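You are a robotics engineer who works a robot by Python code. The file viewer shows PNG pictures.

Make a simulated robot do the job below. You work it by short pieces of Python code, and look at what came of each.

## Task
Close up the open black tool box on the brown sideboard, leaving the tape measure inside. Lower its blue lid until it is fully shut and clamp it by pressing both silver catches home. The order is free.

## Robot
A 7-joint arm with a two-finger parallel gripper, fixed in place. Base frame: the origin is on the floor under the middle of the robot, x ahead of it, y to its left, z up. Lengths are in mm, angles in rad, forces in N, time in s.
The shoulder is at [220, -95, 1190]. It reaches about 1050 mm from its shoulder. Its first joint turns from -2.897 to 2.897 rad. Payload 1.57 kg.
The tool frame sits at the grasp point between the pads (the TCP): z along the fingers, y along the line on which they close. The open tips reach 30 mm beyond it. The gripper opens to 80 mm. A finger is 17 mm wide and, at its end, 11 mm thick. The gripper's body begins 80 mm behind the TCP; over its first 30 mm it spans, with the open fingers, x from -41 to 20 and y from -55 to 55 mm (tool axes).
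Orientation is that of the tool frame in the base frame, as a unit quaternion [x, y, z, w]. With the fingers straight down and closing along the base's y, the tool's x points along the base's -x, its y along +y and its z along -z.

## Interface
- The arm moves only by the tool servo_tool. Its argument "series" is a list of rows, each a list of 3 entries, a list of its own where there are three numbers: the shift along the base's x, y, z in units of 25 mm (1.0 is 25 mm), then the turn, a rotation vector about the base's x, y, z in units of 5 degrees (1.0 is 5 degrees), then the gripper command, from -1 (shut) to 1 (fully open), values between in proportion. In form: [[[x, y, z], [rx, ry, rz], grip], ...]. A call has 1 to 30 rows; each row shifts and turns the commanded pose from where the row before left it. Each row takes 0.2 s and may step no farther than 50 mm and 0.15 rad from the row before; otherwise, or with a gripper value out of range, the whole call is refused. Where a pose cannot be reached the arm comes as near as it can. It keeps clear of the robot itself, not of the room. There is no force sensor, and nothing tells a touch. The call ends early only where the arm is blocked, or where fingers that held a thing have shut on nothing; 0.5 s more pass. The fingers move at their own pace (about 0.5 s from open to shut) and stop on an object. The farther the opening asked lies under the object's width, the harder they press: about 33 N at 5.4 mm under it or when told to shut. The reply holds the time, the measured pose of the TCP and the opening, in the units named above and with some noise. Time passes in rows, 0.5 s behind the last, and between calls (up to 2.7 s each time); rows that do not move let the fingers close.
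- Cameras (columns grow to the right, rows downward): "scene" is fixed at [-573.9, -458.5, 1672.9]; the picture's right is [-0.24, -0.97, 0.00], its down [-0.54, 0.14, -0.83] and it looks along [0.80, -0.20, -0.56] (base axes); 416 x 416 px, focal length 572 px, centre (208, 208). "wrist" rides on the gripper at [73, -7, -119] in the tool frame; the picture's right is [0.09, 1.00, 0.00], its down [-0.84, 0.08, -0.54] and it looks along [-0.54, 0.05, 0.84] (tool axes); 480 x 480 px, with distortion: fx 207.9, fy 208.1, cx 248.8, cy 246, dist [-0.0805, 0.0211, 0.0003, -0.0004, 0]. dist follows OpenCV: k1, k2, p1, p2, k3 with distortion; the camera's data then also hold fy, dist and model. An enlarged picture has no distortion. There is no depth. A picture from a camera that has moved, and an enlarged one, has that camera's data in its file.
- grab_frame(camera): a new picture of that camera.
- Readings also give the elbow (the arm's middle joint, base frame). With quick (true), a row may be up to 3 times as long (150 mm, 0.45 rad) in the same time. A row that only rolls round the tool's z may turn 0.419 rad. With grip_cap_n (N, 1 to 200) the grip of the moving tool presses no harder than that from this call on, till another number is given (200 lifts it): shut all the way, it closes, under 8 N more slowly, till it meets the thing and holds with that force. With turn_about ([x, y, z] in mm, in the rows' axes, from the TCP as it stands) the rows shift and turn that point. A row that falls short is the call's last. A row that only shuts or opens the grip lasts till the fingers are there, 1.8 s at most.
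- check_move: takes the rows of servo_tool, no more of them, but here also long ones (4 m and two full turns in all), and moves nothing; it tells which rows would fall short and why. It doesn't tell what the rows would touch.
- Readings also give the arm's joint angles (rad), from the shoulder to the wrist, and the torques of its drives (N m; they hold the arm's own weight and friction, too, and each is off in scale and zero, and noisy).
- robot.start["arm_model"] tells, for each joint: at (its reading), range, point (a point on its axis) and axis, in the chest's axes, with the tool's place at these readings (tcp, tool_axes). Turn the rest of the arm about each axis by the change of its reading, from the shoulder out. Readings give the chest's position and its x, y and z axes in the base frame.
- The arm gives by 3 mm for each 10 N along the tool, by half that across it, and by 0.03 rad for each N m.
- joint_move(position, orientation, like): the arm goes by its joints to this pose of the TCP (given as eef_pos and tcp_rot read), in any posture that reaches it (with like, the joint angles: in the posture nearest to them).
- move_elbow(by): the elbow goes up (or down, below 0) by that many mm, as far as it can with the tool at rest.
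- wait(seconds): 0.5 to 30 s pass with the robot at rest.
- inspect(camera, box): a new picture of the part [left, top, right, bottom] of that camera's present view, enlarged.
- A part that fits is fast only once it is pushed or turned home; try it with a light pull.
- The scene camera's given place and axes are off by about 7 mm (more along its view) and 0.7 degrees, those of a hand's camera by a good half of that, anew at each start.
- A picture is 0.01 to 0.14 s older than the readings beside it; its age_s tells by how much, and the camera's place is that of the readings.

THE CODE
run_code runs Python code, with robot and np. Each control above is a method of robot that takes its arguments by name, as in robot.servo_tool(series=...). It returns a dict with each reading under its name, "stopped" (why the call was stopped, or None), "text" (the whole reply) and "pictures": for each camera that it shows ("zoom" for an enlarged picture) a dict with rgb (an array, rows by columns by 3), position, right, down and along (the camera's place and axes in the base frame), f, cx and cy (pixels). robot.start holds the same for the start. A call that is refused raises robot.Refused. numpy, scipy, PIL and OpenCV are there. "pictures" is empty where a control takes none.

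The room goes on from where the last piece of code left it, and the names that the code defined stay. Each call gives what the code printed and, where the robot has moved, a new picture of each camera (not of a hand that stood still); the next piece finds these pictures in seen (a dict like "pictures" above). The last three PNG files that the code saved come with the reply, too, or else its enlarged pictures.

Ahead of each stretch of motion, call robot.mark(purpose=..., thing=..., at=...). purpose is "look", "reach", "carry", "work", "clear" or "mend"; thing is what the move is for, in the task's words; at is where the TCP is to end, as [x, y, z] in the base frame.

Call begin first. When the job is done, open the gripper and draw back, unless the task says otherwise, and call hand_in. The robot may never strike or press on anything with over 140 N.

Request:
begin()

```text
The code runs in /workdir/runs/start0.
time: 0.0
eef_pos: [314.6, -444.3, 1197.1]
tcp_rot: [0.0, 1.0, 0.0, 0.0]
grip_width: 80.1
joint angles: [1.283, -0.023, -0.023, 2.248, -0.29, 1.073, -1.593]
joint torques: [-0.31, -10.55, 0.12, -11.09, 0.01, 0.04, 0.02]
elbow: [226.5, -122.6, 1623.8]
chest position: [222.0, -2.2, 1189.3]
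chest axes: [[1.0, 0.0, -0.0007], [0.0, 1.0, 0.0011], [0.0007, -0.0011, 1.0]]
at 0 s; pictures: scene, wrist
```

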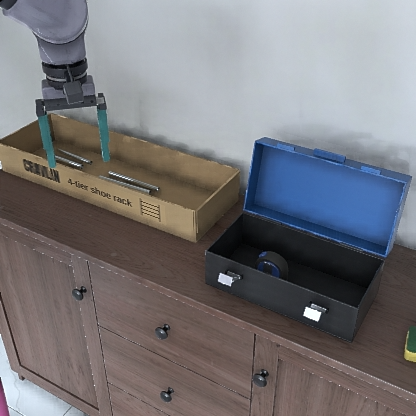

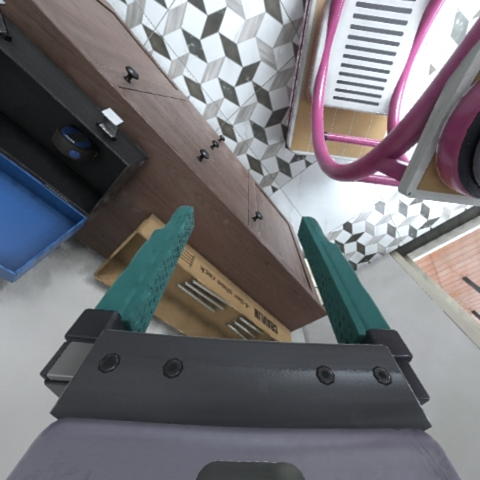

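```python
import json
from PIL import Image
print({k:(v if k!='pictures' else None) for k,v in robot.start.items()})
for c,p in robot.start['pictures'].items():
    print(c,{k:v for k,v in p.items() if k!='rgb'})
z1=robot.inspect(camera='scene',box=[190,125,416,351])
print(z1['text'])
p=z1['pictures']['zoom'];print({k:v for k,v in p.items() if k!='rgb'},p['rgb'].shape)
z2=robot.inspect(camera='wrist',box=[0,0,280,280])
p=z2['pictures']['zoom'];print({k:v for k,v in p.items() if k!='rgb'},p['rgb'].shape)
```

```text
{'stopped': None, 'text': 'time: 0.0\neef_pos: [314.6, -444.3, 1197.1]\ntcp_rot: [0.0, 1.0, 0.0, 0.0]\ngrip_width: 80.1\njoint angles: [1.283, -0.023, -0.023, 2.248, -0.29, 1.073, -1.593]\njoint torques: [-0.31, -10.55, 0.12, -11.09, 0.01, 0.04, 0.02]\nelbow: [226.5, -122.6, 1623.8]\nchest position: [222.0, -2.2, 1189.3]\nchest axes: [[1.0, 0.0, -0.0007], [0.0, 1.0, 0.0011], [0.0007, -0.0011, 1.0]]', 'time': 0.0, 'eef_pos': [314.6, -444.3, 1197.1], 'tcp_rot': [0.0, 1.0, 0.0, 0.0], 'grip_width': 80.1, 'joint angles': [1.283, -0.023, -0.023, 2.248, -0.29, 1.073, -1.593], 'joint torques': [-0.31, -10.55, 0.12, -11.09, 0.01, 0.04, 0.02], 'elbow': [226.5, -122.6, 1623.8], 'chest position': [222.0, -2.2, 1189.3], 'chest axes': [[1.0, 0.0, -0.0007], [0.0, 1.0, 0.0011], [0.0007, -0.0011, 1.0]], 'pictures': None, 'arm_model': {'at': [1.28282, -0.02286, -0.02234, 2.24729, -0.2899, 1.07338, -1.59383], 'range': [[-2.86234, 2.86234], [-1.46608, 2.05949], [-2.56563, 2.56563], [0.03491, 2.56563], [-2.86234, 2.86234], [-2.86234, 2.86234], [-3.00197, 3.00197]], 'point': [[-0.7, -93.9, -149.3], [-0.8, -93.7, 0.7], [-1.7, -90.7, 131.1], [6.8, -122.9, 436.2], [39.0, -241.2, 393.5], [93.8, -442.1, 234.5], [93.8, -442.2, 164.5]], 'axis': [[0.0007, -0.0011, -1.0], [0.9588, 0.284, 0.0003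], [-0.0072, 0.023, 0.9997], [0.9649, 0.2625, 0.0009], [0.2091, -0.7667, -0.607], [0.866, -0.0206, -0.4996], [0.0006, -0.001, -1.0]], 'slides': [False, False, False, False, False, False, False], 'tcp': [93.9, -442.3, 9.5], 'tool_axes': [[-1.0, 0.0001, -0.0006], [0.0001, 1.0, -0.001], [0.0006, -0.001, -1.0]]}}
scene {'position': array([-573.9, -458.5, 1672.9]), 'right': array([-0.242 , -0.9703,  0.    ]), 'down': array([-0.5428,  0.1354, -0.8289]), 'along': array([ 0.8042, -0.2006, -0.5594]), 'f': 571.5, 'cx': 208.0, 'cy': 208.0, 'age_s': 0.053}
wrist {'position': array([ 241.9, -451.8, 1316.2]), 'right': array([-0.0901,  0.996 ,  0.0019]), 'down': array([0.8373, 0.0747, 0.5417]), 'along': array([ 0.5393,  0.0504, -0.8406]), 'f': 207.9, 'cx': 248.8, 'cy': 246.0, 'fy': 208.1, 'dist': array([-0.0805,  0.0211,  0.0003, -0.0004,  0.    ]), 'model': 'radial', 'age_s': 0.031}
1.84 times; it has an f, cx and cy of its own
{'position': array([-573.9, -458.5, 1672.9]), 'right': array([-0.242 , -0.9703,  0.    ]), 'down': array([-0.5428,  0.1354, -0.8289]), 'along': array([ 0.8042, -0.2006, -0.5594]), 'f': 1051.9, 'cx': 33.1, 'cy': 152.8, 'age_s': 0.053} (416, 416, 3)
{'position': array([ 241.9, -451.8, 1316.2]), 'right': array([-0.0901,  0.996 ,  0.0019]), 'down': array([0.8373, 0.0747, 0.5417]), 'along': array([ 0.5393,  0.0504, -0.8406]), 'f': 329.4, 'cx': 426.1, 'cy': 421.9, 'age_s': 0.031} (480, 480, 3)
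at 0 s; pictures: 002_zoom.png, 003_zoom.png
```

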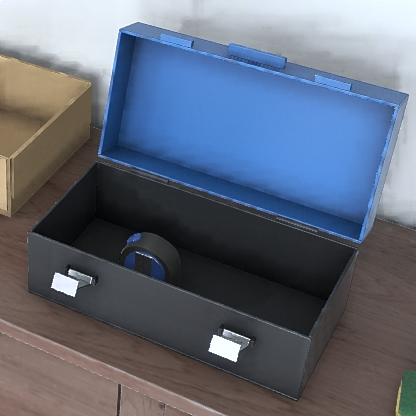

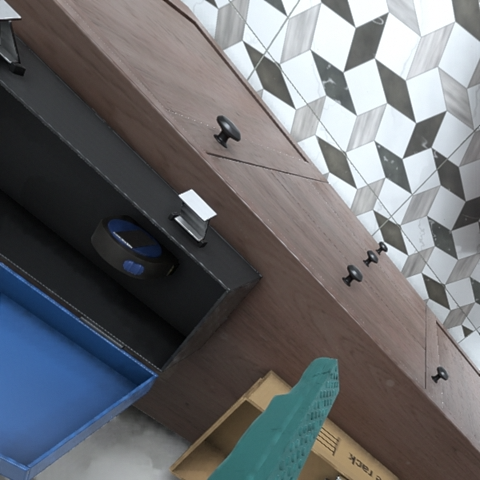

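```python
import cv2
Z={}
def zoom(cam,box,name,size=960):
    r=robot.inspect(camera=cam,box=box); p=r['pictures']['zoom']
    s=size/p['rgb'].shape[1]
    q=dict(p); q['rgb']=np.array(Image.fromarray(p['rgb']).resize((size,int(round(p['rgb'].shape[0]*s))),Image.LANCZOS))
    q['f']=p['f']*s; q['cx']=p['cx']*s; q['cy']=p['cy']*s
    Z[name]=q
    g=(255*(q['rgb']/255.)**0.7).astype(np.uint8)
    Image.fromarray(g).save(name+'.png'); return q
zoom('scene',[195,240,265,310],'sL')
zoom('scene',[290,280,360,350],'sR')
zoom('wrist',[70,90,160,180],'wL')
```

```text
at 0 s; pictures: sL.png, sR.png, wL.png
```

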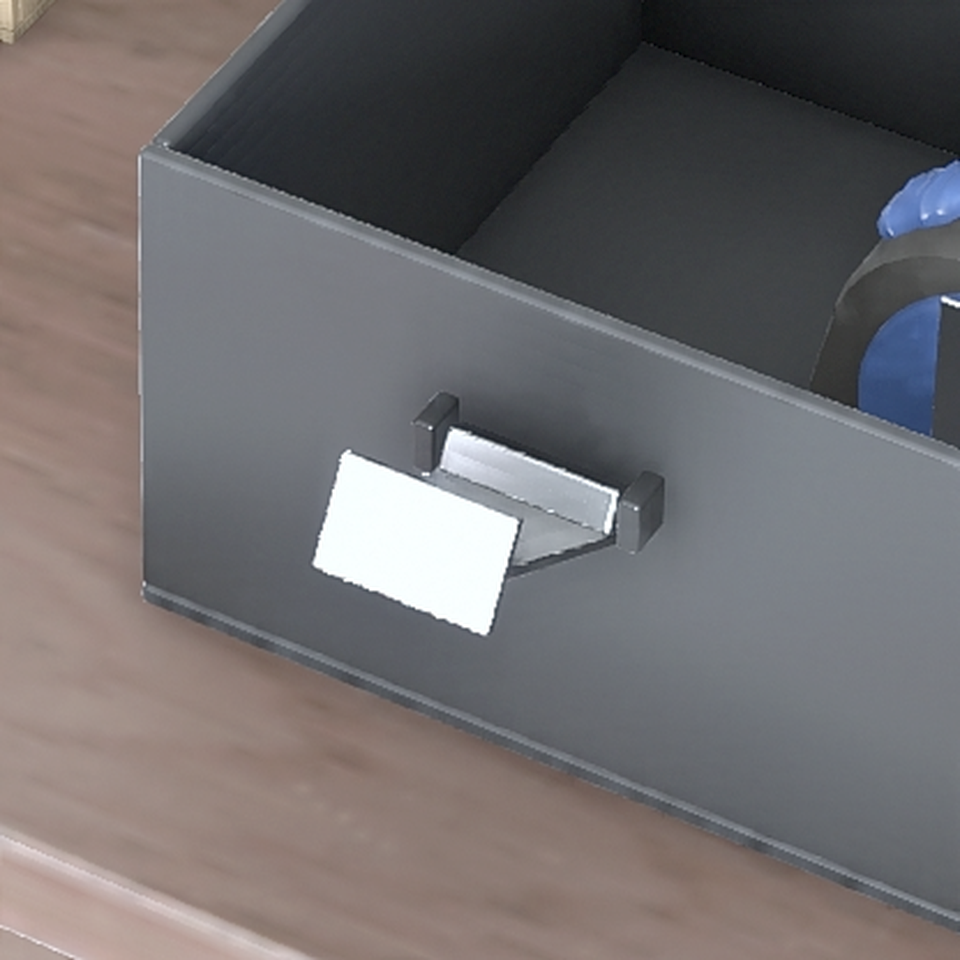

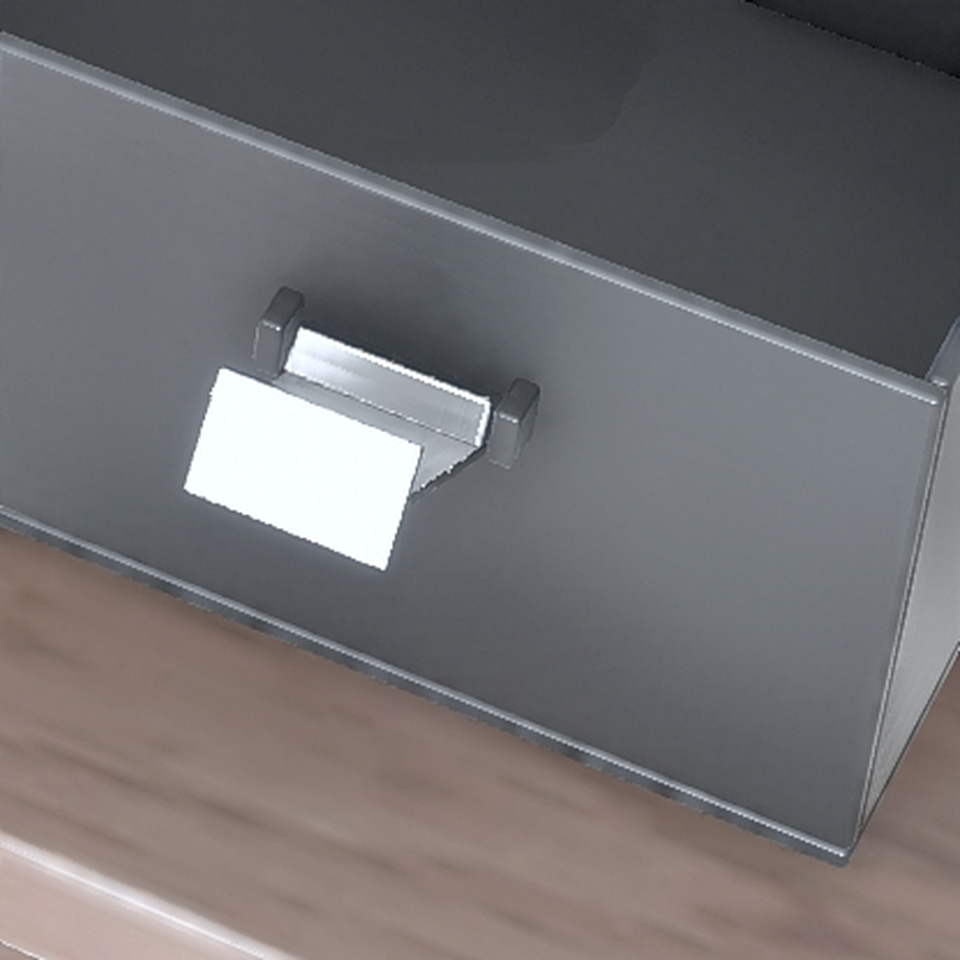

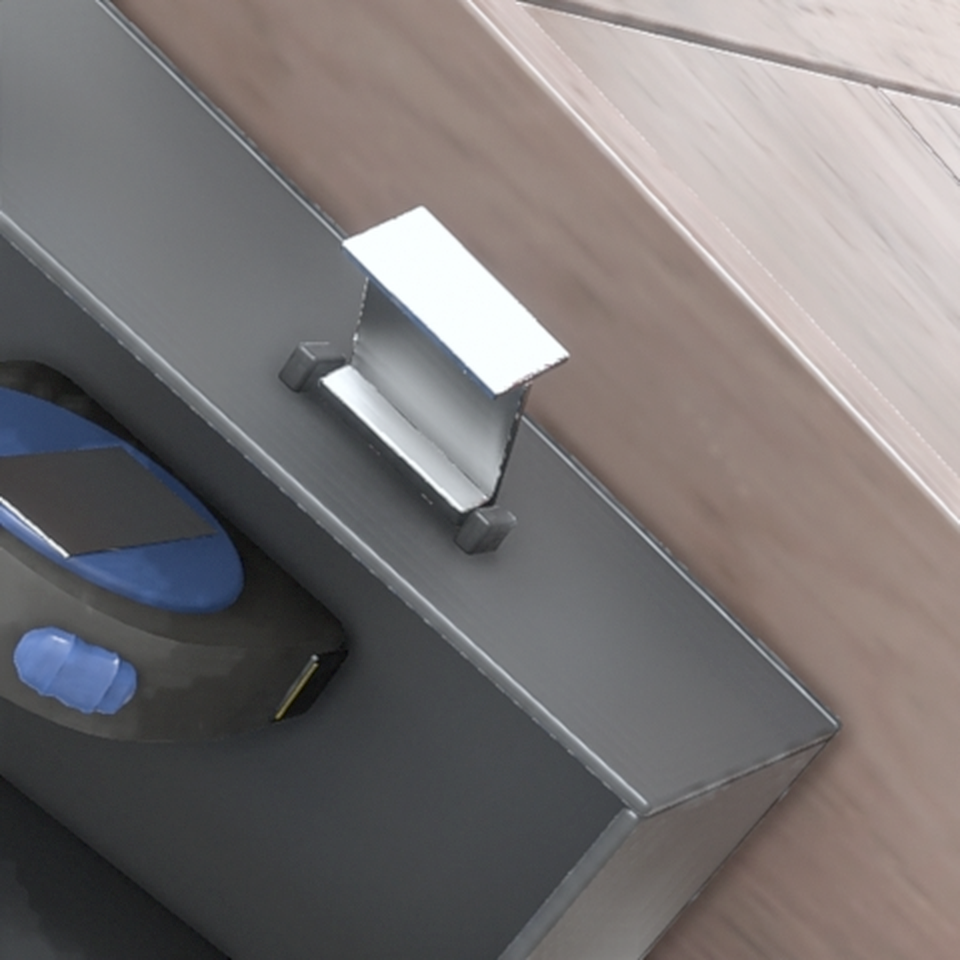

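```python
zoom('scene',[190,125,416,351],'sA')
zoom('wrist',[0,90,200,290],'wA')
zoom('wrist',[0,0,80,80],'wR')
```

```text
at 0 s; pictures: sA.png, wA.png, wR.png
```

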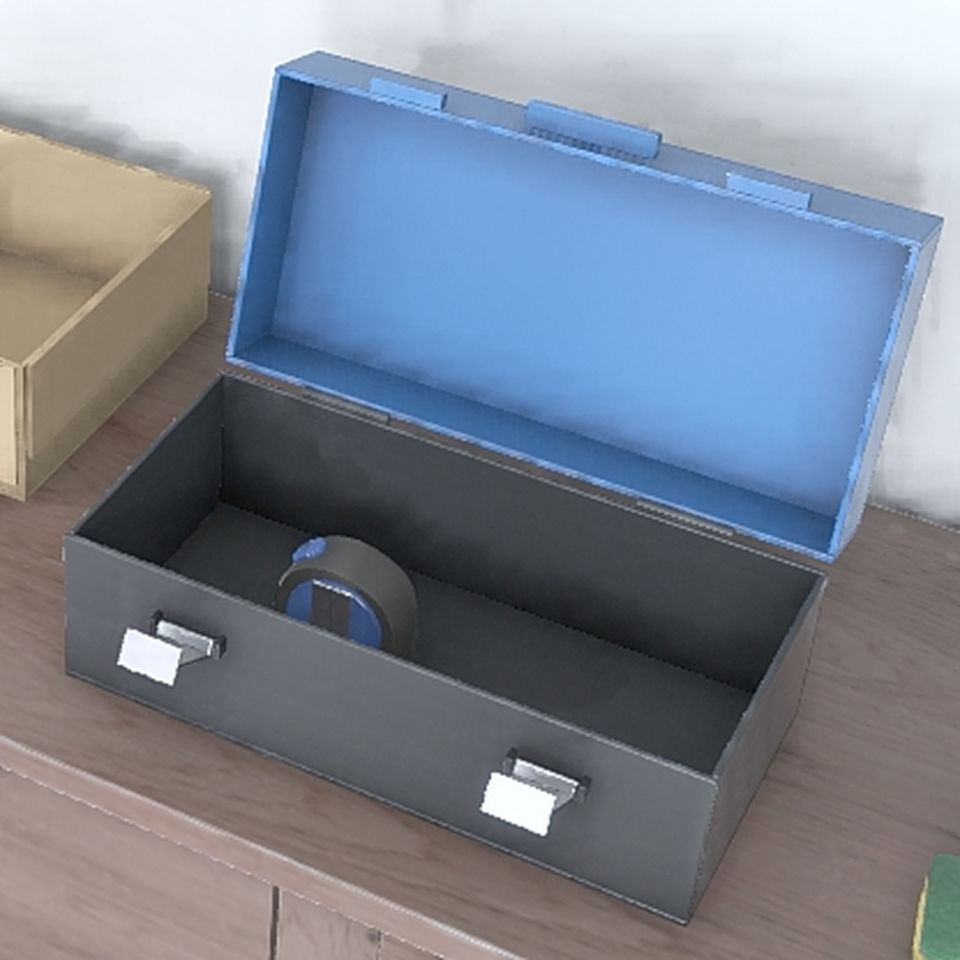

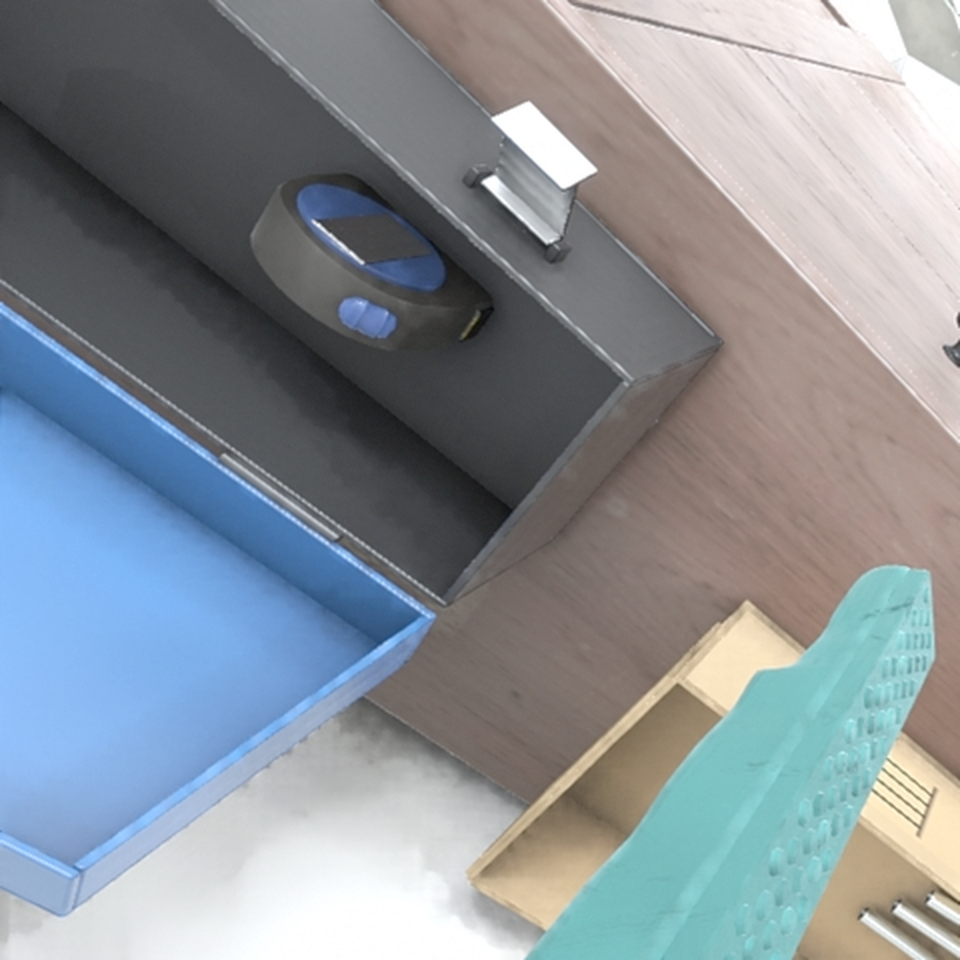

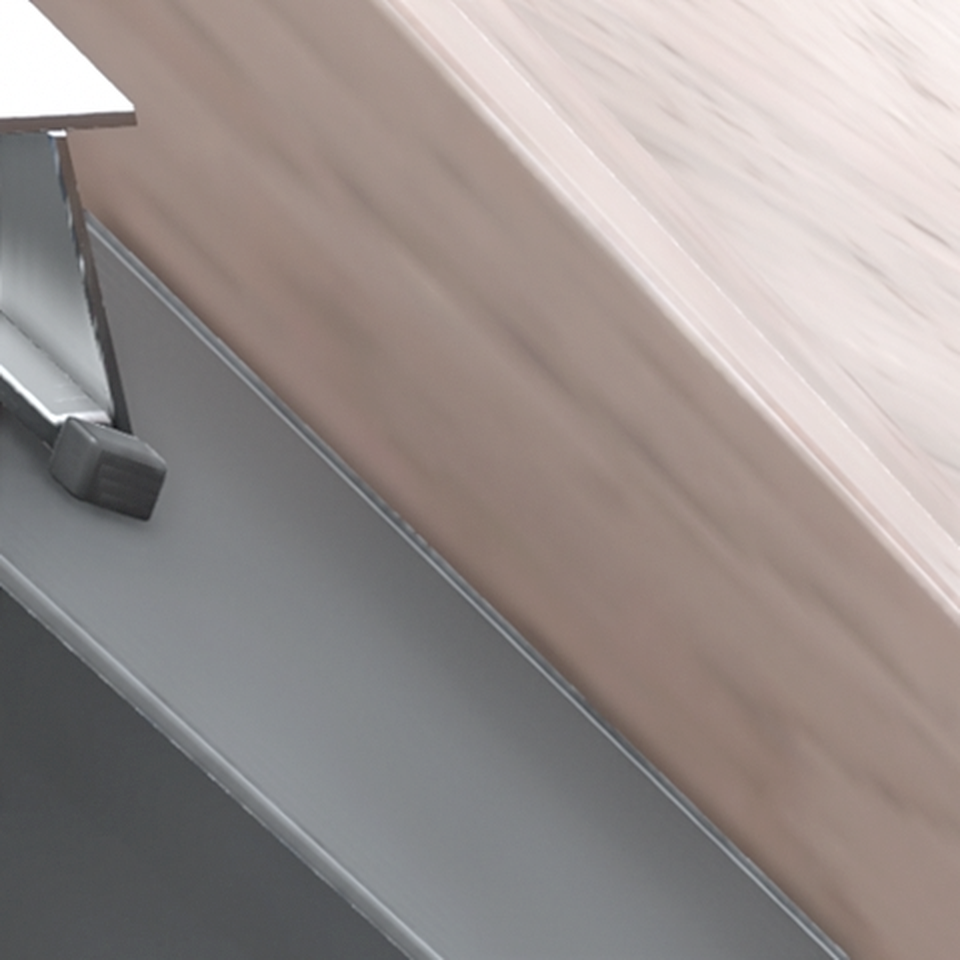

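```python
np.set_printoptions(precision=1,suppress=True)
def ray(p,uv):
    d=p['along']+p['right']*(uv[0]-p['cx'])/p['f']+p['down']*(uv[1]-p['cy'])/p['f']
    return np.array(p['position'],float),d/np.linalg.norm(d)
def proj(p,X):
    d=np.array(X)-p['position']; z=d@p['along']
    return np.stack([p['cx']+p['f']*(d@p['right'])/z,p['cy']+p['f']*(d@p['down'])/z],-1)
def tri(*obs):
    A=np.zeros((3,3));b=np.zeros(3);rs=[]
    for n,uv in obs:
        o,d=ray(Z[n],uv);M=np.eye(3)-np.outer(d,d);A+=M;b+=M@o;rs.append((o,M))
    X=np.linalg.solve(A,b)
    return X,[round(float(np.linalg.norm(M@(X-o))),1) for o,M in rs]
def onz(n,uv,z):
    o,d=ray(Z[n],uv);return o+d*(z-o[2])/d[2]
O={'FLT':[('sL',(143,150)),('wL',(648,815))],
'FLB':[('sL',(143,598)),('wL',(842,724))],
'BLT':[('sA',(222,372)),('wA',(447,604))],
'lidH':[('sA',(227,358)),('wA',(435,616))],
'lidR':[('sA',(276,68)),('wA',(78,873))],
'lidT':[('sA',(319,51)),('wA',(66,915))],
'c_tl':[('sL',(347,451)),('wL',(495,394))],
'c_tr':[('sL',(521,519)),('wL',(343,243))],
'c_br':[('sL',(487,634)),('wL',(421,207))],
'c_bl':[('sL',(313,565)),('wL',(568,355))],
'earL':[('sL',(436,430)),('wL',(486,529))],
'earR':[('sL',(640,512)),('wL',(310,365))],
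'cardTop':[('sA',(211,190)),('wA',(468,877))],
'cardBot':[('sA',(24,499)),('wA',(748,600))],
}
for k,o in O.items(): print(k,*tri(*o))
zoom('scene',[20,70,130,180],'sG')
zoom('scene',[245,125,355,235],'sLid')
zoom('scene',[326,160,416,250],'sLidR')
```

```text
FLT [ 342.5 -674.9  922. ] [8.4, 8.4]
FLB [ 339.4 -673.4  834.9] [8.4, 8.4]
BLT [ 455.3 -789.8  921. ] [11.3, 11.3]
lidH [ 459.9 -793.8  926.1] [11.6, 11.6]
lidR [ 497.8 -830.2 1075.8] [12.2, 12.2]
lidT [ 535.3 -867.7 1062.1] [12.5, 12.5]
c_tl [ 274.2 -689.   915.6] [8.4, 8.4]
c_tr [ 254.1 -709.7  914.5] [8.7, 8.7]
c_br [ 247.7 -703.2  899.8] [8.3, 8.3]
c_bl [ 267.8 -682.3  900.8] [8.1, 8.1]
earL [ 299.  -709.5  894.2] [9.0, 9.0]
earR [ 274.5 -734.9  893.1] [8.7, 8.7]
cardTop [ 634.9 -837.7  922.7] [14.0, 14.0]
cardBot [ 475.7 -682.   842.8] [10.3, 10.3]
at 0 s; pictures: sG.png, sLid.png, sLidR.png
```

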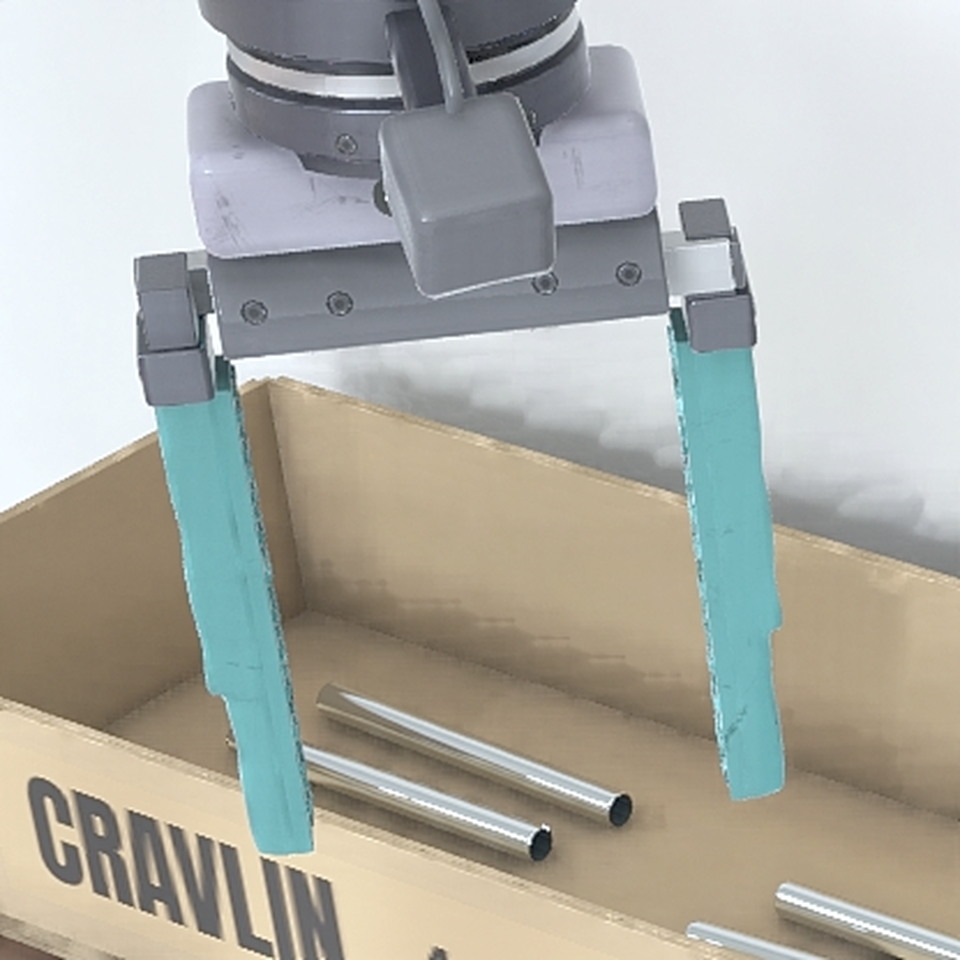

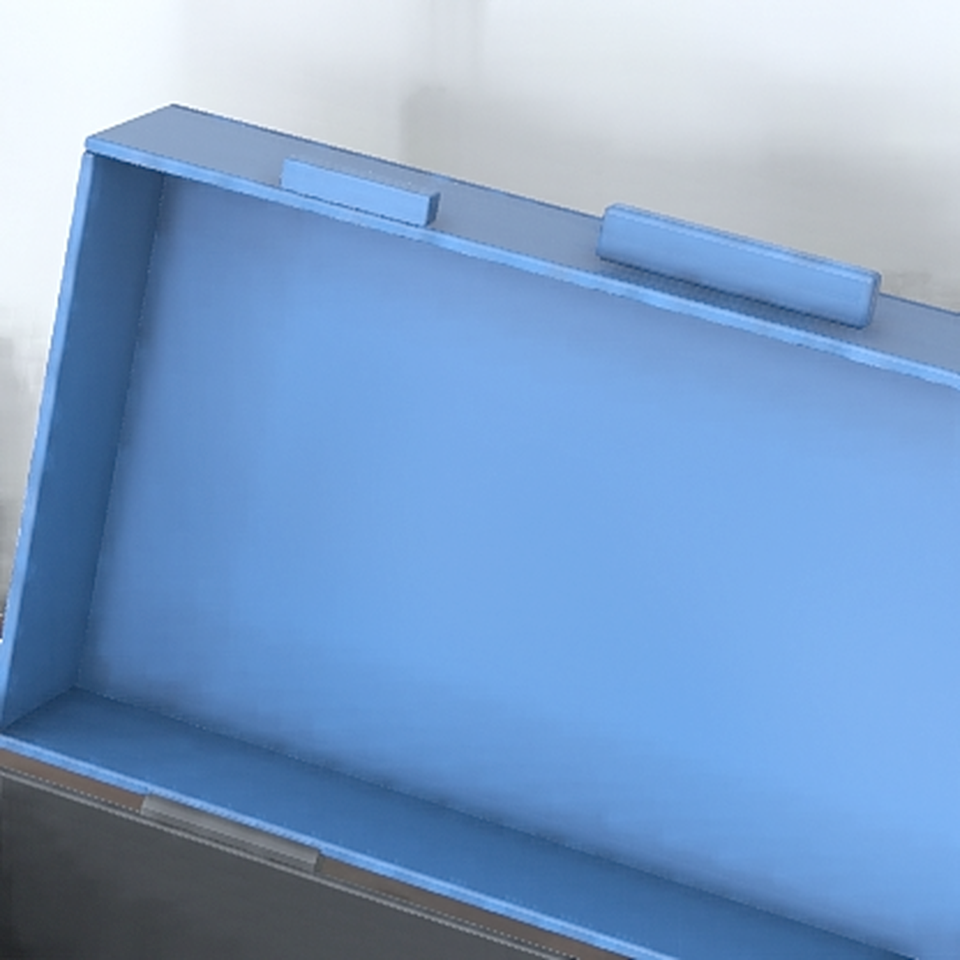

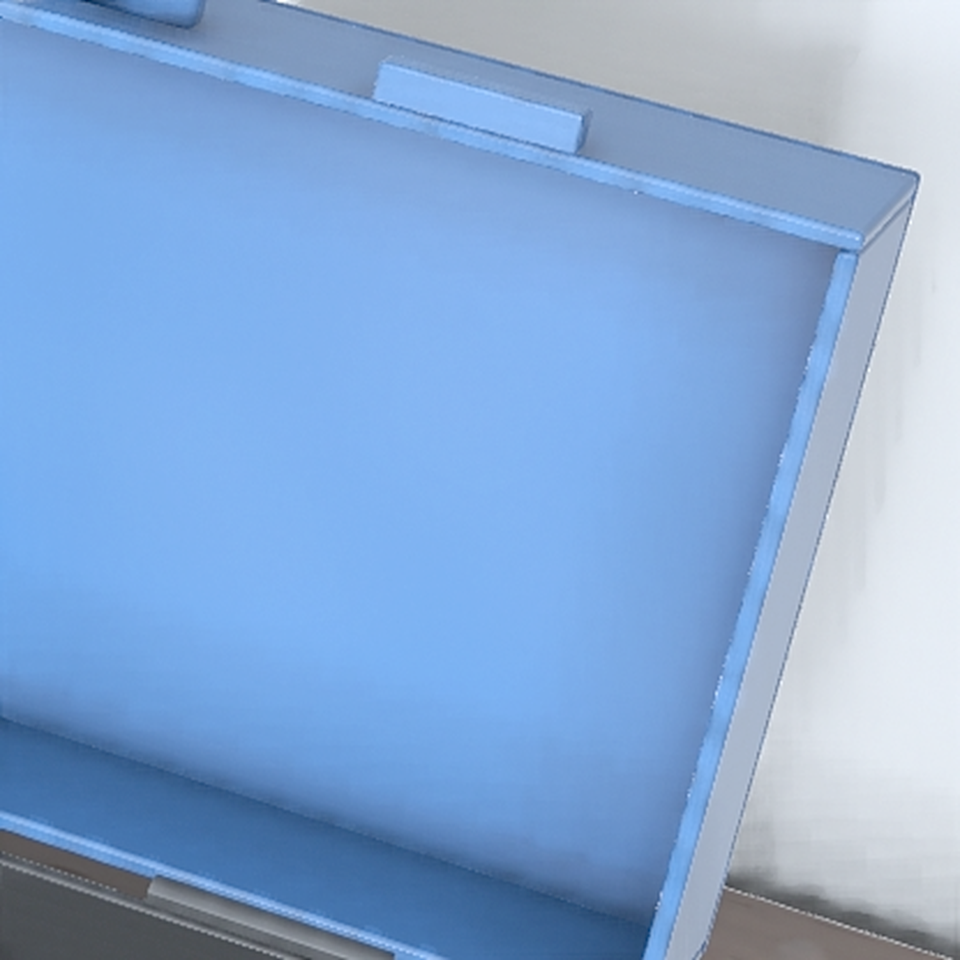

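```python
zoom('wrist',[150,170,350,370],'wF')
zoom('wrist',[70,130,420,480],'wG')
print(proj(Z['sG'],[308,-399,1167]),proj(Z['sG'],[308,-489.8,1167]),proj(Z['sG'],[241.9,-451.8,1316.2]))
print(proj(Z['wF'],[314.6,-404.3,1167]),proj(Z['wF'],[314.6,-484.3,1167]))
zoom('scene',[0,0,416,416],'sAll')
```

```text
[261.2 943.4] [726.5 886.7] [450.2 350.6]
[705.1 267.9] [243.4 230.5]
at 0 s; pictures: wF.png, wG.png, sAll.png
```

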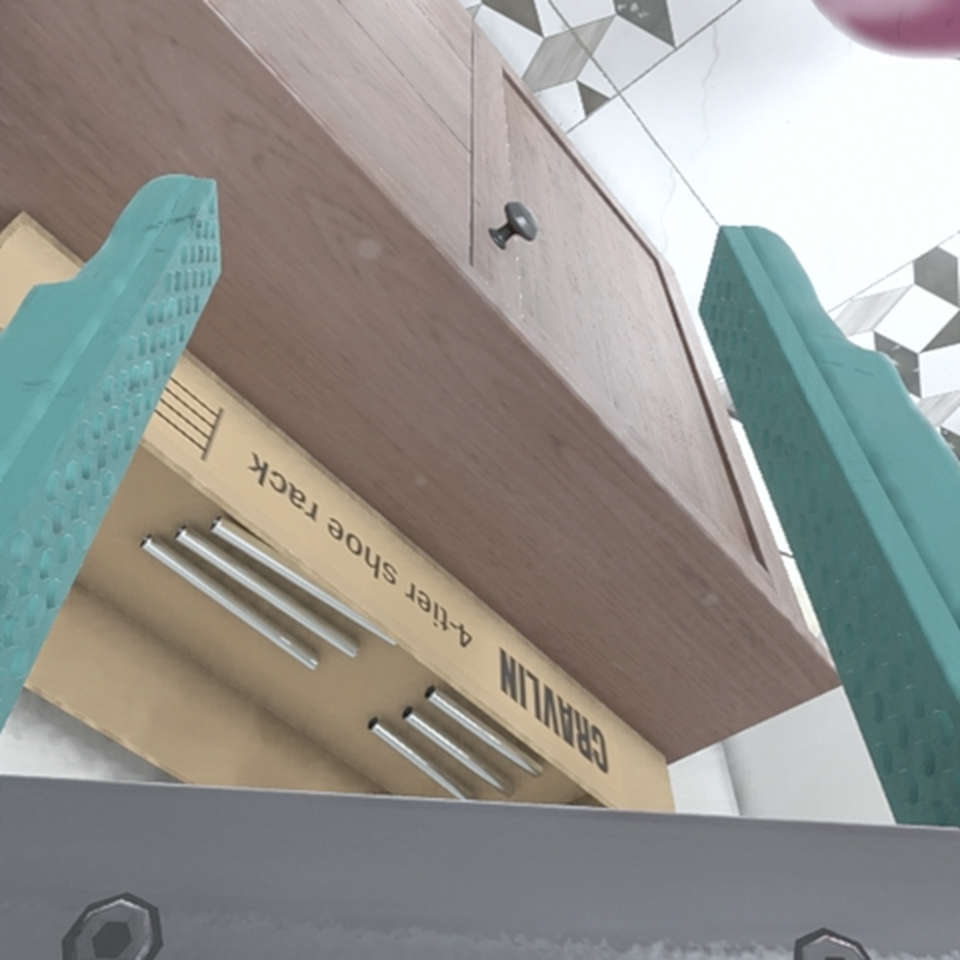

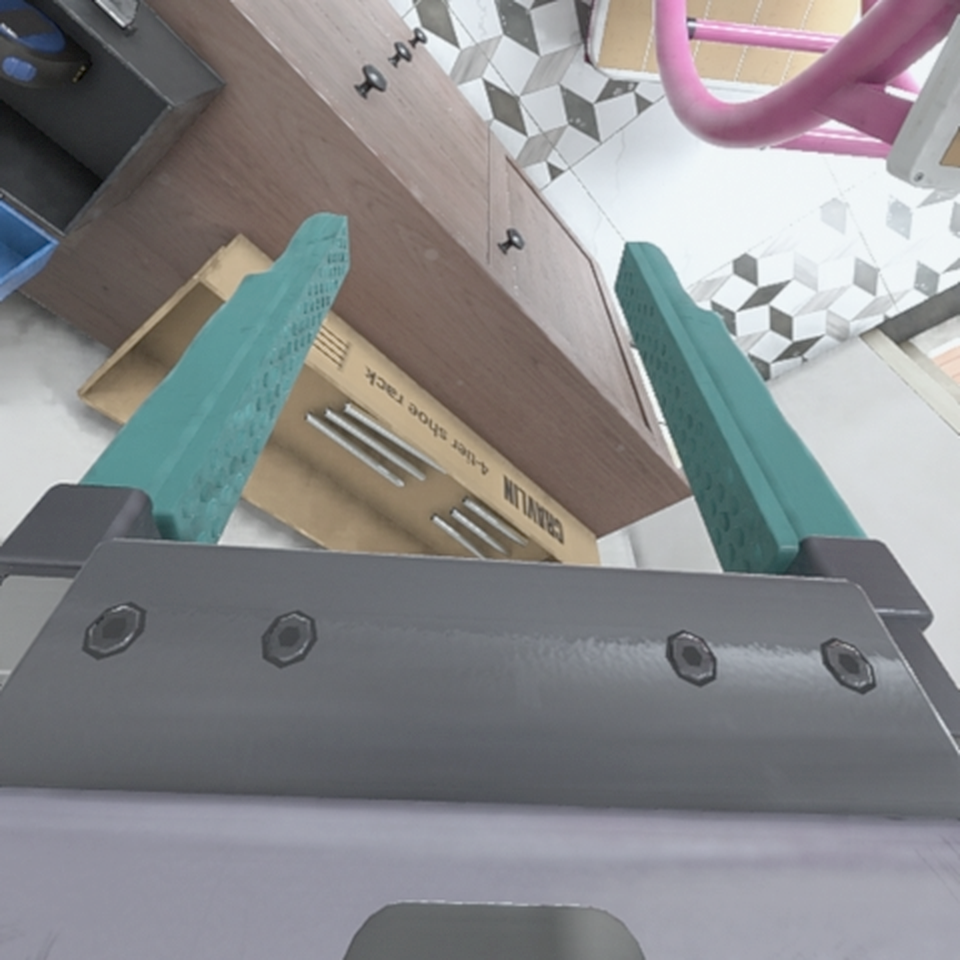

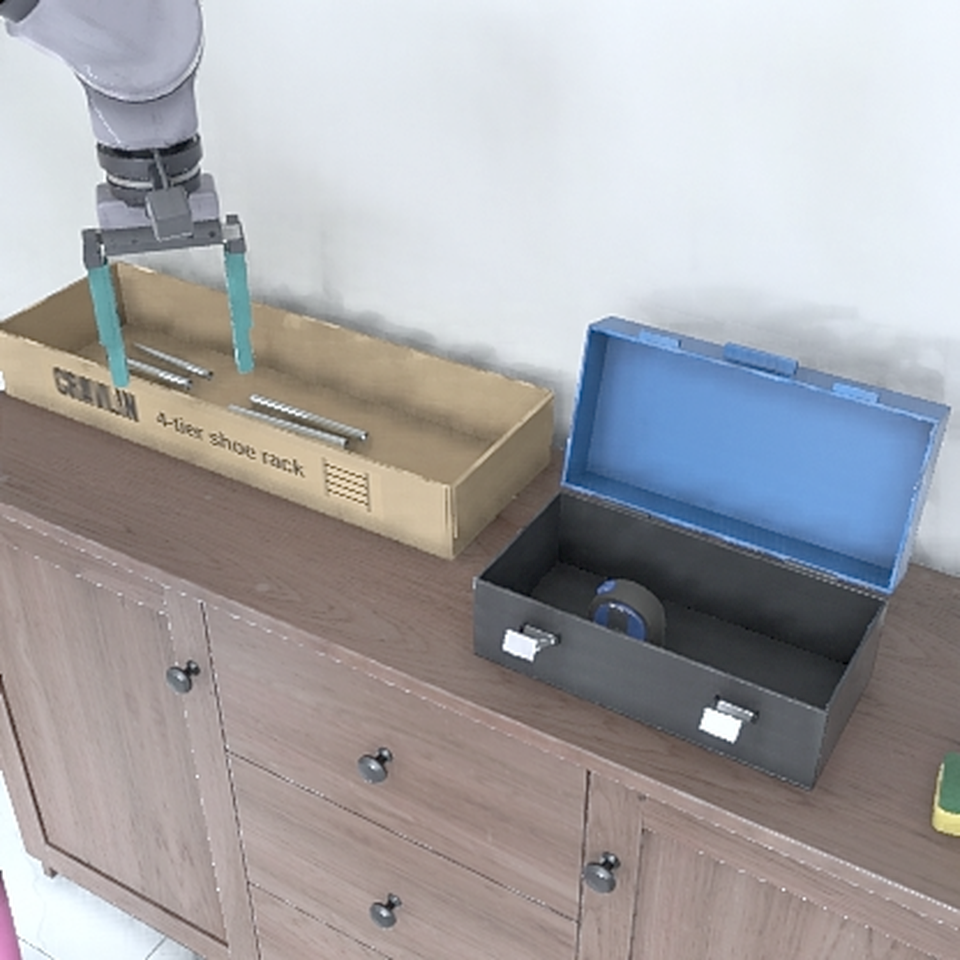

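```python
from scipy.spatial.transform import Rotation as Rot
from scipy.optimize import least_squares
POSE={}
P0=(np.array(robot.start['eef_pos']),Rot.from_quat(robot.start['tcp_rot']).as_matrix())
for n in Z: POSE[n]=P0
par=dict(x0=230,y0=-790,z0=921,yaw=-0.79,W=340,D=161,H=87,Hl=54,ang=1.9,hv=3,hz=0,gap=0,
 sx=0,sy=0,sz=0,sa=0,sb=0,sc=0,wx=0,wy=0,wz=0,wa=0,wb=0,wc=0,
 tipz=30,tipx=6,s1=33,s2=18,scx=20,scz=-88,bx=18,by=39,bz=-80,cu=97,cw=14.5,ctv=-40,ctz=-6,cbv=-48,cbz=-21,eu=18,ev=-6,ez=-27)
prior=dict(sx=(0,5),sy=(0,5),sz=(0,10),sa=(0,.009),sb=(0,.009),sc=(0,.009),wx=(0,3),wy=(0,3),wz=(0,5),wa=(0,.005),wb=(0,.005),wc=(0,.005),tipz=(30,1),tipx=(6,2),hv=(3,3),hz=(0,1),gap=(0,.5),scx=(20,2),bx=(18,3),bz=(-80,1))
def cam(n,q):
    p=dict(Z[n]);k=n[0]
    M=np.stack([p['right'],p['down'],p['along']],1)
    p['position']=p['position']+M@np.array([q[k+'x'],q[k+'y'],q[k+'z']])
    M=M@Rot.from_rotvec([q[k+'a'],q[k+'b'],q[k+'c']]).as_matrix()
    p['right'],p['down'],p['along']=M.T
    return p
def axes(q):
    v=np.array([np.cos(q['yaw']),np.sin(q['yaw']),0]);u=np.cross(v,[0,0,1]);return u,v,np.array([0,0,1.])
def B(q,a,b,c):
    u,v,w=axes(q);return np.array([q['x0'],q['y0'],q['z0']])+a*u+b*v+c*w
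def toB(q,X):
    return np.array(axes(q))@(np.array(X)-[q['x0'],q['y0'],q['z0']])
def lidb(q,a,b,c,ang):
    hv,hz=q['D']+q['hv'],q['hz'];db,dc=b-hv,c+q['gap']-hz
    return a,hv+db*np.cos(ang)+dc*np.sin(ang),hz-db*np.sin(ang)+dc*np.cos(ang)
def L(q,a,b,c,ang=None):
    return B(q,*lidb(q,a,b,c,q['ang'] if ang is None else ang))
def T(n,x): return POSE[n][0]+POSE[n][1]@np.array(x)
M={ 'FLT':lambda q,n:B(q,-q['W']/2,0,0),'FLB':lambda q,n:B(q,-q['W']/2,0,-q['H']),'BLT':lambda q,n:B(q,-q['W']/2,q['D'],0),
'FRT':lambda q,n:B(q,q['W']/2,0,0),'FRB':lambda q,n:B(q,q['W']/2,0,-q['H']),'BRT':lambda q,n:B(q,q['W']/2,q['D'],0),
'lidH':lambda q,n:L(q,-q['W']/2,q['D'],0),'lidR':lambda q,n:L(q,-q['W']/2,0,0),'lidT':lambda q,n:L(q,-q['W']/2,0,q['Hl']),
'lidHr':lambda q,n:L(q,q['W']/2,q['D'],0),'lidRr':lambda q,n:L(q,q['W']/2,0,0),'lidTr':lambda q,n:L(q,q['W']/2,0,q['Hl']),
'c_tl':lambda q,n:B(q,-q['cu']-q['cw'],q['ctv'],q['ctz']),'c_tr':lambda q,n:B(q,-q['cu']+q['cw'],q['ctv'],q['ctz']),
'c_bl':lambda q,n:B(q,-q['cu']-q['cw'],q['cbv'],q['cbz']),'c_br':lambda q,n:B(q,-q['cu']+q['cw'],q['cbv'],q['cbz']),
'd_tl':lambda q,n:B(q,q['cu']-q['cw'],q['ctv'],q['ctz']),'d_tr':lambda q,n:B(q,q['cu']+q['cw'],q['ctv'],q['ctz']),
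'd_bl':lambda q,n:B(q,q['cu']-q['cw'],q['cbv'],q['cbz']),'d_br':lambda q,n:B(q,q['cu']+q['cw'],q['cbv'],q['cbz']),
'earL':lambda q,n:B(q,-q['cu']-q['eu'],q['ev'],q['ez']),'earR':lambda q,n:B(q,-q['cu']+q['eu'],q['ev'],q['ez']),
'earL2':lambda q,n:B(q,q['cu']-q['eu'],q['ev'],q['ez']),'earR2':lambda q,n:B(q,q['cu']+q['eu'],q['ev'],q['ez']),
'tp+':lambda q,n:T(n,[q['tipx'],40,q['tipz']]),'tp-':lambda q,n:T(n,[q['tipx'],-40,q['tipz']]),
'tm+':lambda q,n:T(n,[-q['tipx'],40,q['tipz']]),'tm-':lambda q,n:T(n,[-q['tipx'],-40,q['tipz']]),
's1+':lambda q,n:T(n,[q['scx'],q['s1'],q['scz']]),'s1-':lambda q,n:T(n,[q['scx'],-q['s1'],q['scz']]),
's2+':lambda q,n:T(n,[q['scx'],q['s2'],q['scz']]),'s2-':lambda q,n:T(n,[q['scx'],-q['s2'],q['scz']]),
'b+':lambda q,n:T(n,[q['bx'],q['by'],q['bz']]),'b-':lambda q,n:T(n,[q['bx'],-q['by'],q['bz']]),
}
O.update({'FRT':[('sR',(945,398))],'FRB':[('sR',(848,867))],'BRT':[('sA',(827,574))],
'lidHr':[('sA',(833,561))],'lidRr':[('sLidR',(863,236))],'lidTr':[('sLidR',(920,173))],
'd_tl':[('sR',(220,368))],'d_tr':[('sR',(422,446))],'d_br':[('sR',(385,571))],'d_bl':[('sR',(184,490))],
'earL2':[('sR',(278,331))],'earR2':[('sR',(515,422))],
'tp+':[('sG',(311,853)),('wF',(721,225))],'tp-':[('sG',(733,801)),('wF',(215,179))],'tm+':[('wF',(699,310))],'tm-':[('wF',(221,268))],
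's1+':[('sG',(254,312)),('wG',(849,665))],'s2+':[('sG',(339,303)),('wG',(692,658))],'s2-':[('sG',(545,282)),('wG',(289,639))],'s1-':[('sG',(628,272)),('wG',(114,631))],
'b+':[('sG',(226,359)),('wG',(858,580))],'b-':[('sG',(667,314)),('wG',(102,539))],
'knob1':[('sAll',(179,681)),('wF',(521,220))],'knob2':[('sAll',(373,769)),('wG',(374,78))],
})
O['lidR'].append(('sLid',(86,138)));O['lidT'].append(('sLid',(174,103)))
def addfree(k):
    X,_=tri(*O[k])
    for i in range(3): par[f'{k}{i}']=X[i]
    M[k]=lambda q,n,k=k:np.array([q[f'{k}{i}'] for i in range(3)])
for k in ['cardTop','cardBot','knob1','knob2']: addfree(k)
def fit(verbose=True):
    keys=list(par)
    def res(x):
        q=dict(zip(keys,x));C={};r=[]
        for k,o in O.items():
            for n,uv in o:
                if n not in C: C[n]=cam(n,q)
                r+=list((proj(C[n],M[k](q,n))-uv)/2.5)
        r+=[(q[k]-m)/s for k,(m,s) in prior.items()]
        return np.array(r)
    s=least_squares(res,[par[k] for k in keys],x_scale='jac',loss='soft_l1',f_scale=2)
    sd=np.sqrt(np.diag(np.linalg.pinv(s.jac.T@s.jac)))
    par.update(dict(zip(keys,s.x)))
    print('cost',s.cost,'; '.join(f'{k}={par[k]:.3f}±{d:.3f}' if abs(par[k])<3 else f'{k}={par[k]:.1f}±{d:.1f}' for k,d in zip(keys,sd)))
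    for k,o in O.items():
        for n,uv in o:
            e=proj(cam(n,par),M[k](par,n))-uv
            if np.abs(e).max()>4: print(k,n,e)
fit()
```

```text
cost 20.254600094189556 x0=233.6±1.4; y0=-790.2±2.0; z0=899.5±2.5; yaw=-0.785±0.003; W=332.8±1.9; D=163.9±1.2; H=92.5±0.7; Hl=53.3±1.5; ang=1.829±0.008; hv=4.6±0.7; hz=0.401±0.772; gap=-0.033±0.493; sx=-9.1±3.3; sy=1.132±2.353; sz=19.7±4.9; sa=-0.016±0.002; sb=-0.001±0.003; sc=0.002±0.002; wx=2.000±0.235; wy=-1.848±0.599; wz=8.3±0.8; wa=-0.011±0.003; wb=-0.001±0.002; wc=-0.006±0.002; tipz=29.1±0.8; tipx=7.9±0.2; s1=32.9±0.3; s2=18.0±0.2; scx=19.6±0.7; scz=-88.1±0.8; bx=19.4±0.7; by=38.9±0.4; bz=-79.6±0.8; cu=93.1±0.5; cw=14.6±0.1; ctv=-39.4±0.7; ctz=-5.1±0.7; cbv=-48.5±0.7; cbz=-20.6±0.7; eu=17.7±0.2; ev=-6.5±0.6; ez=-27.4±0.7; cardTop0=649.0±5.4; cardTop1=-836.4±4.1; cardTop2=899.9±4.6; cardBot0=495.4±3.7; cardBot1=-683.0±2.4; cardBot2=809.0±4.7; knob10=540.4±5.1; knob11=-387.8±2.0; knob12=664.4±7.9; knob20=359.5±3.7; knob21=-569.1±2.3; knob22=668.9±6.7
FLT wL [ 0.2 -4.8]
at 0 s; pictures: none, as the robot has not moved
```

```python
def cray(n,uv): return ray(cam(n,par),uv)
def onplane(n,uv,P,N):
    o,d=cray(n,uv);return o+d*((P-o)@N)/(d@N)
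def toL(X,ang=None):
    o=L(par,0,0,0,ang);A=np.array([L(par,*e,ang)-o for e in np.eye(3)]);return A@(X-o)
u,v,w=axes(par)
tb=B(par,0,0,-par['H'])
for nm,n,uv in [('wall','sA',(222,296)),('wall','sA',(900,512)),('edge','sL',(0,835)),('edge','sR',(0,838)),('sponge','sAll',(935,830))]:
    print(nm,toB(par,onplane(n,uv,tb,w)))
o=L(par,0,0,0);nb=L(par,0,1,0)-o;nc=L(par,0,0,1)-o
for nm,uv in [('tab base L',(598,256)),('tab base R',(866,329)),('keep base L',(281,188)),('keep base R',(425,226)),('keep R back',(436,219))]:
    print(nm,toL(onplane('sLid',uv,o,nb)))
for nm,uv,a in [('tab top L',(606,208),-32.5),('tab top L back',(618,203),-32.5),('tab top R',(873,280),32.5),('tab top R back',(882,272),32.5),('tab base R',(866,329),32.5),('tab base R back',(877,318),32.5)]:
    print(nm,toL(onplane('sLid',uv,L(par,a,0,0),u)))
print(toB(par,L(par,0,0,0)),toB(par,L(par,0,0,par['Hl'])),toB(par,[220,-95,1190]),toB(par,P0[0]))
zoom('scene',[305,135,355,185],'sTab')
```

```text
wall [-264.   352.7  -92.5]
wall [166.3 354.  -92.5]
edge [-157.9  -57.6  -92.5]
edge [ 61.  -56.8 -92.5]
sponge [266.7  12.7 -92.5]
tab base L [-35.3  -0.   18.9]
tab base R [33.   0.  18.5]
keep base L [-113.6    0.     3.2]
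keep base R [-75.2  -0.    4.2]
keep R back [-75.8   0.   12.9]
tab top L [-32.5 -15.    8.2]
tab top L back [-32.5 -14.6  16.8]
tab top R [ 32.5 -12.5  16.5]
tab top R back [ 32.5 -13.2  23.1]
tab base R [32.5  0.6 20.5]
tab base R back [32.5 -0.5 28.4]
[  0.  211.1 163.4] [ -0.  262.6 149.8] [-482.  -501.2  290.5] [-301.9 -187.3  297.6]
at 0 s; pictures: sTab.png
```

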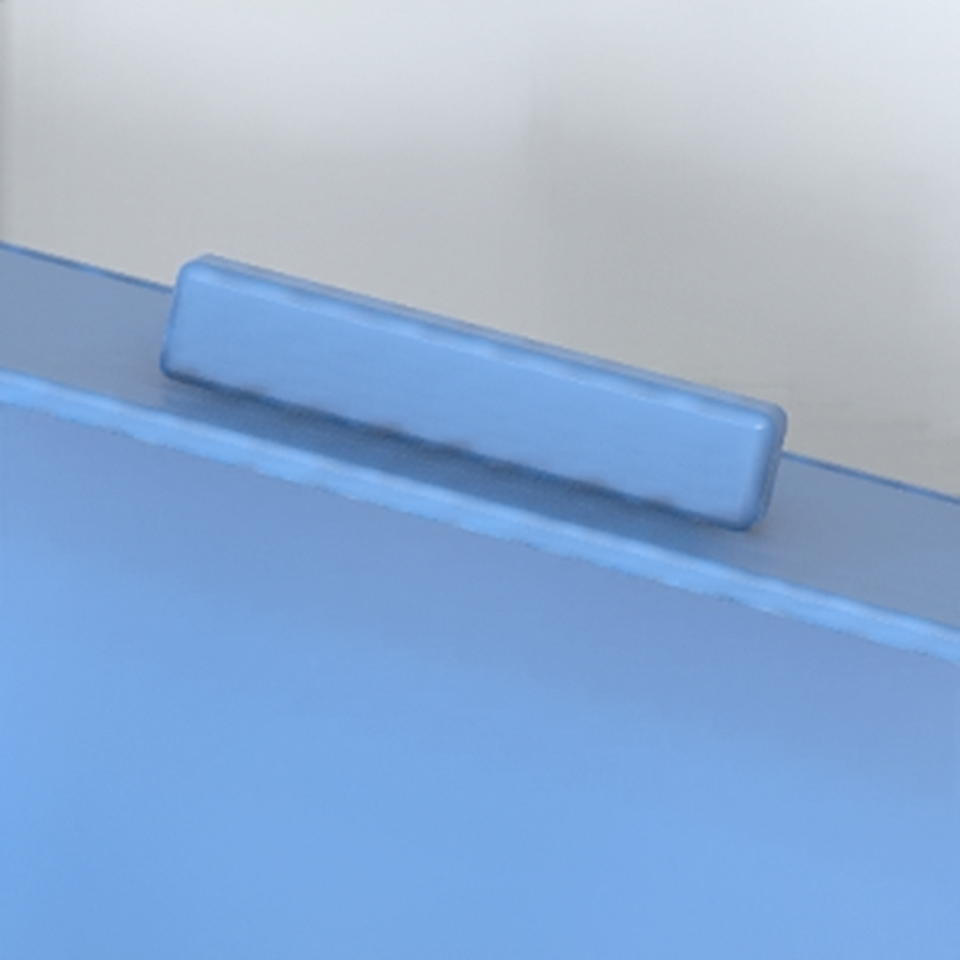

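```python
from scipy.spatial.transform import Slerp
def Rt(pitch):
    u,v,w=axes(par);p=np.radians(pitch)
    z=v*np.cos(p)-w*np.sin(p);y=-u;return np.stack([np.cross(y,z),y,z],1)
def pose_at(X,pitch,tp):
    R=Rt(pitch);return (np.array(X)-R@np.array(tp,float),R)
def rows(p0,poses,grip):
    out=[];g=np.broadcast_to(grip,len(poses))
    for p,gi in zip(poses,g):
        out.append([list(map(float,(p[0]-p0[0])/25)),list(map(float,np.degrees(Rot.from_matrix(p[1]@p0[1].T).as_rotvec())/5)),float(gi)]);p0=p
    return out
def ease(n):
    t=np.arange(1,n+1)/n;return t*t*(3-2*t)
def line(p0,p1,n):
    s=Slerp([0,1],Rot.from_matrix([p0[1],p1[1]]))
    return [(p0[0]+(p1[0]-p0[0])*t,s(min(t,1)).as_matrix()) for t in ease(n)]
PIV=[4,0,25]
def lidpose(a,pitch): return pose_at(L(par,0,-9,22.5,a),pitch,PIV)
g=lidpose(par['ang'],55);pre=(g[0]-g[1][:,2]*55,g[1])
path=line(P0,pre,6)+[g]+[lidpose(par['ang']*(1-t),55-47*t) for t in np.linspace(0,1,9)[1:]]
ET=[-8,0,30]
path+=[pose_at(B(par,*x),5,ET) for x in [(0,-50,0),(-93,-42,-30),(-93,-12,5),(-93,-70,0),(93,-42,-30),(93,-12,5),(93,-100,50)]]
r=robot.check_move(series=rows(P0,path,1));print(r)
print(pre[0],g[0])
```

```text
{'stopped': None, 'text': "would fall short: row 17, 18, 19 (row 17: the arm would meet the robot's body; short by 46.0 mm and 0.0 rad; another posture of the arm reaches the last pose)", 'would fall short': "row 17, 18, 19 (row 17: the arm would meet the robot's body; short by 46.0 mm and 0.0 rad; another posture of the arm reaches the last pose)", 'pictures': {}}
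[ 369.8 -926.3 1133.7] [ 392.1 -948.6 1088.7]
at 0 s; pictures: scene, wrist
```

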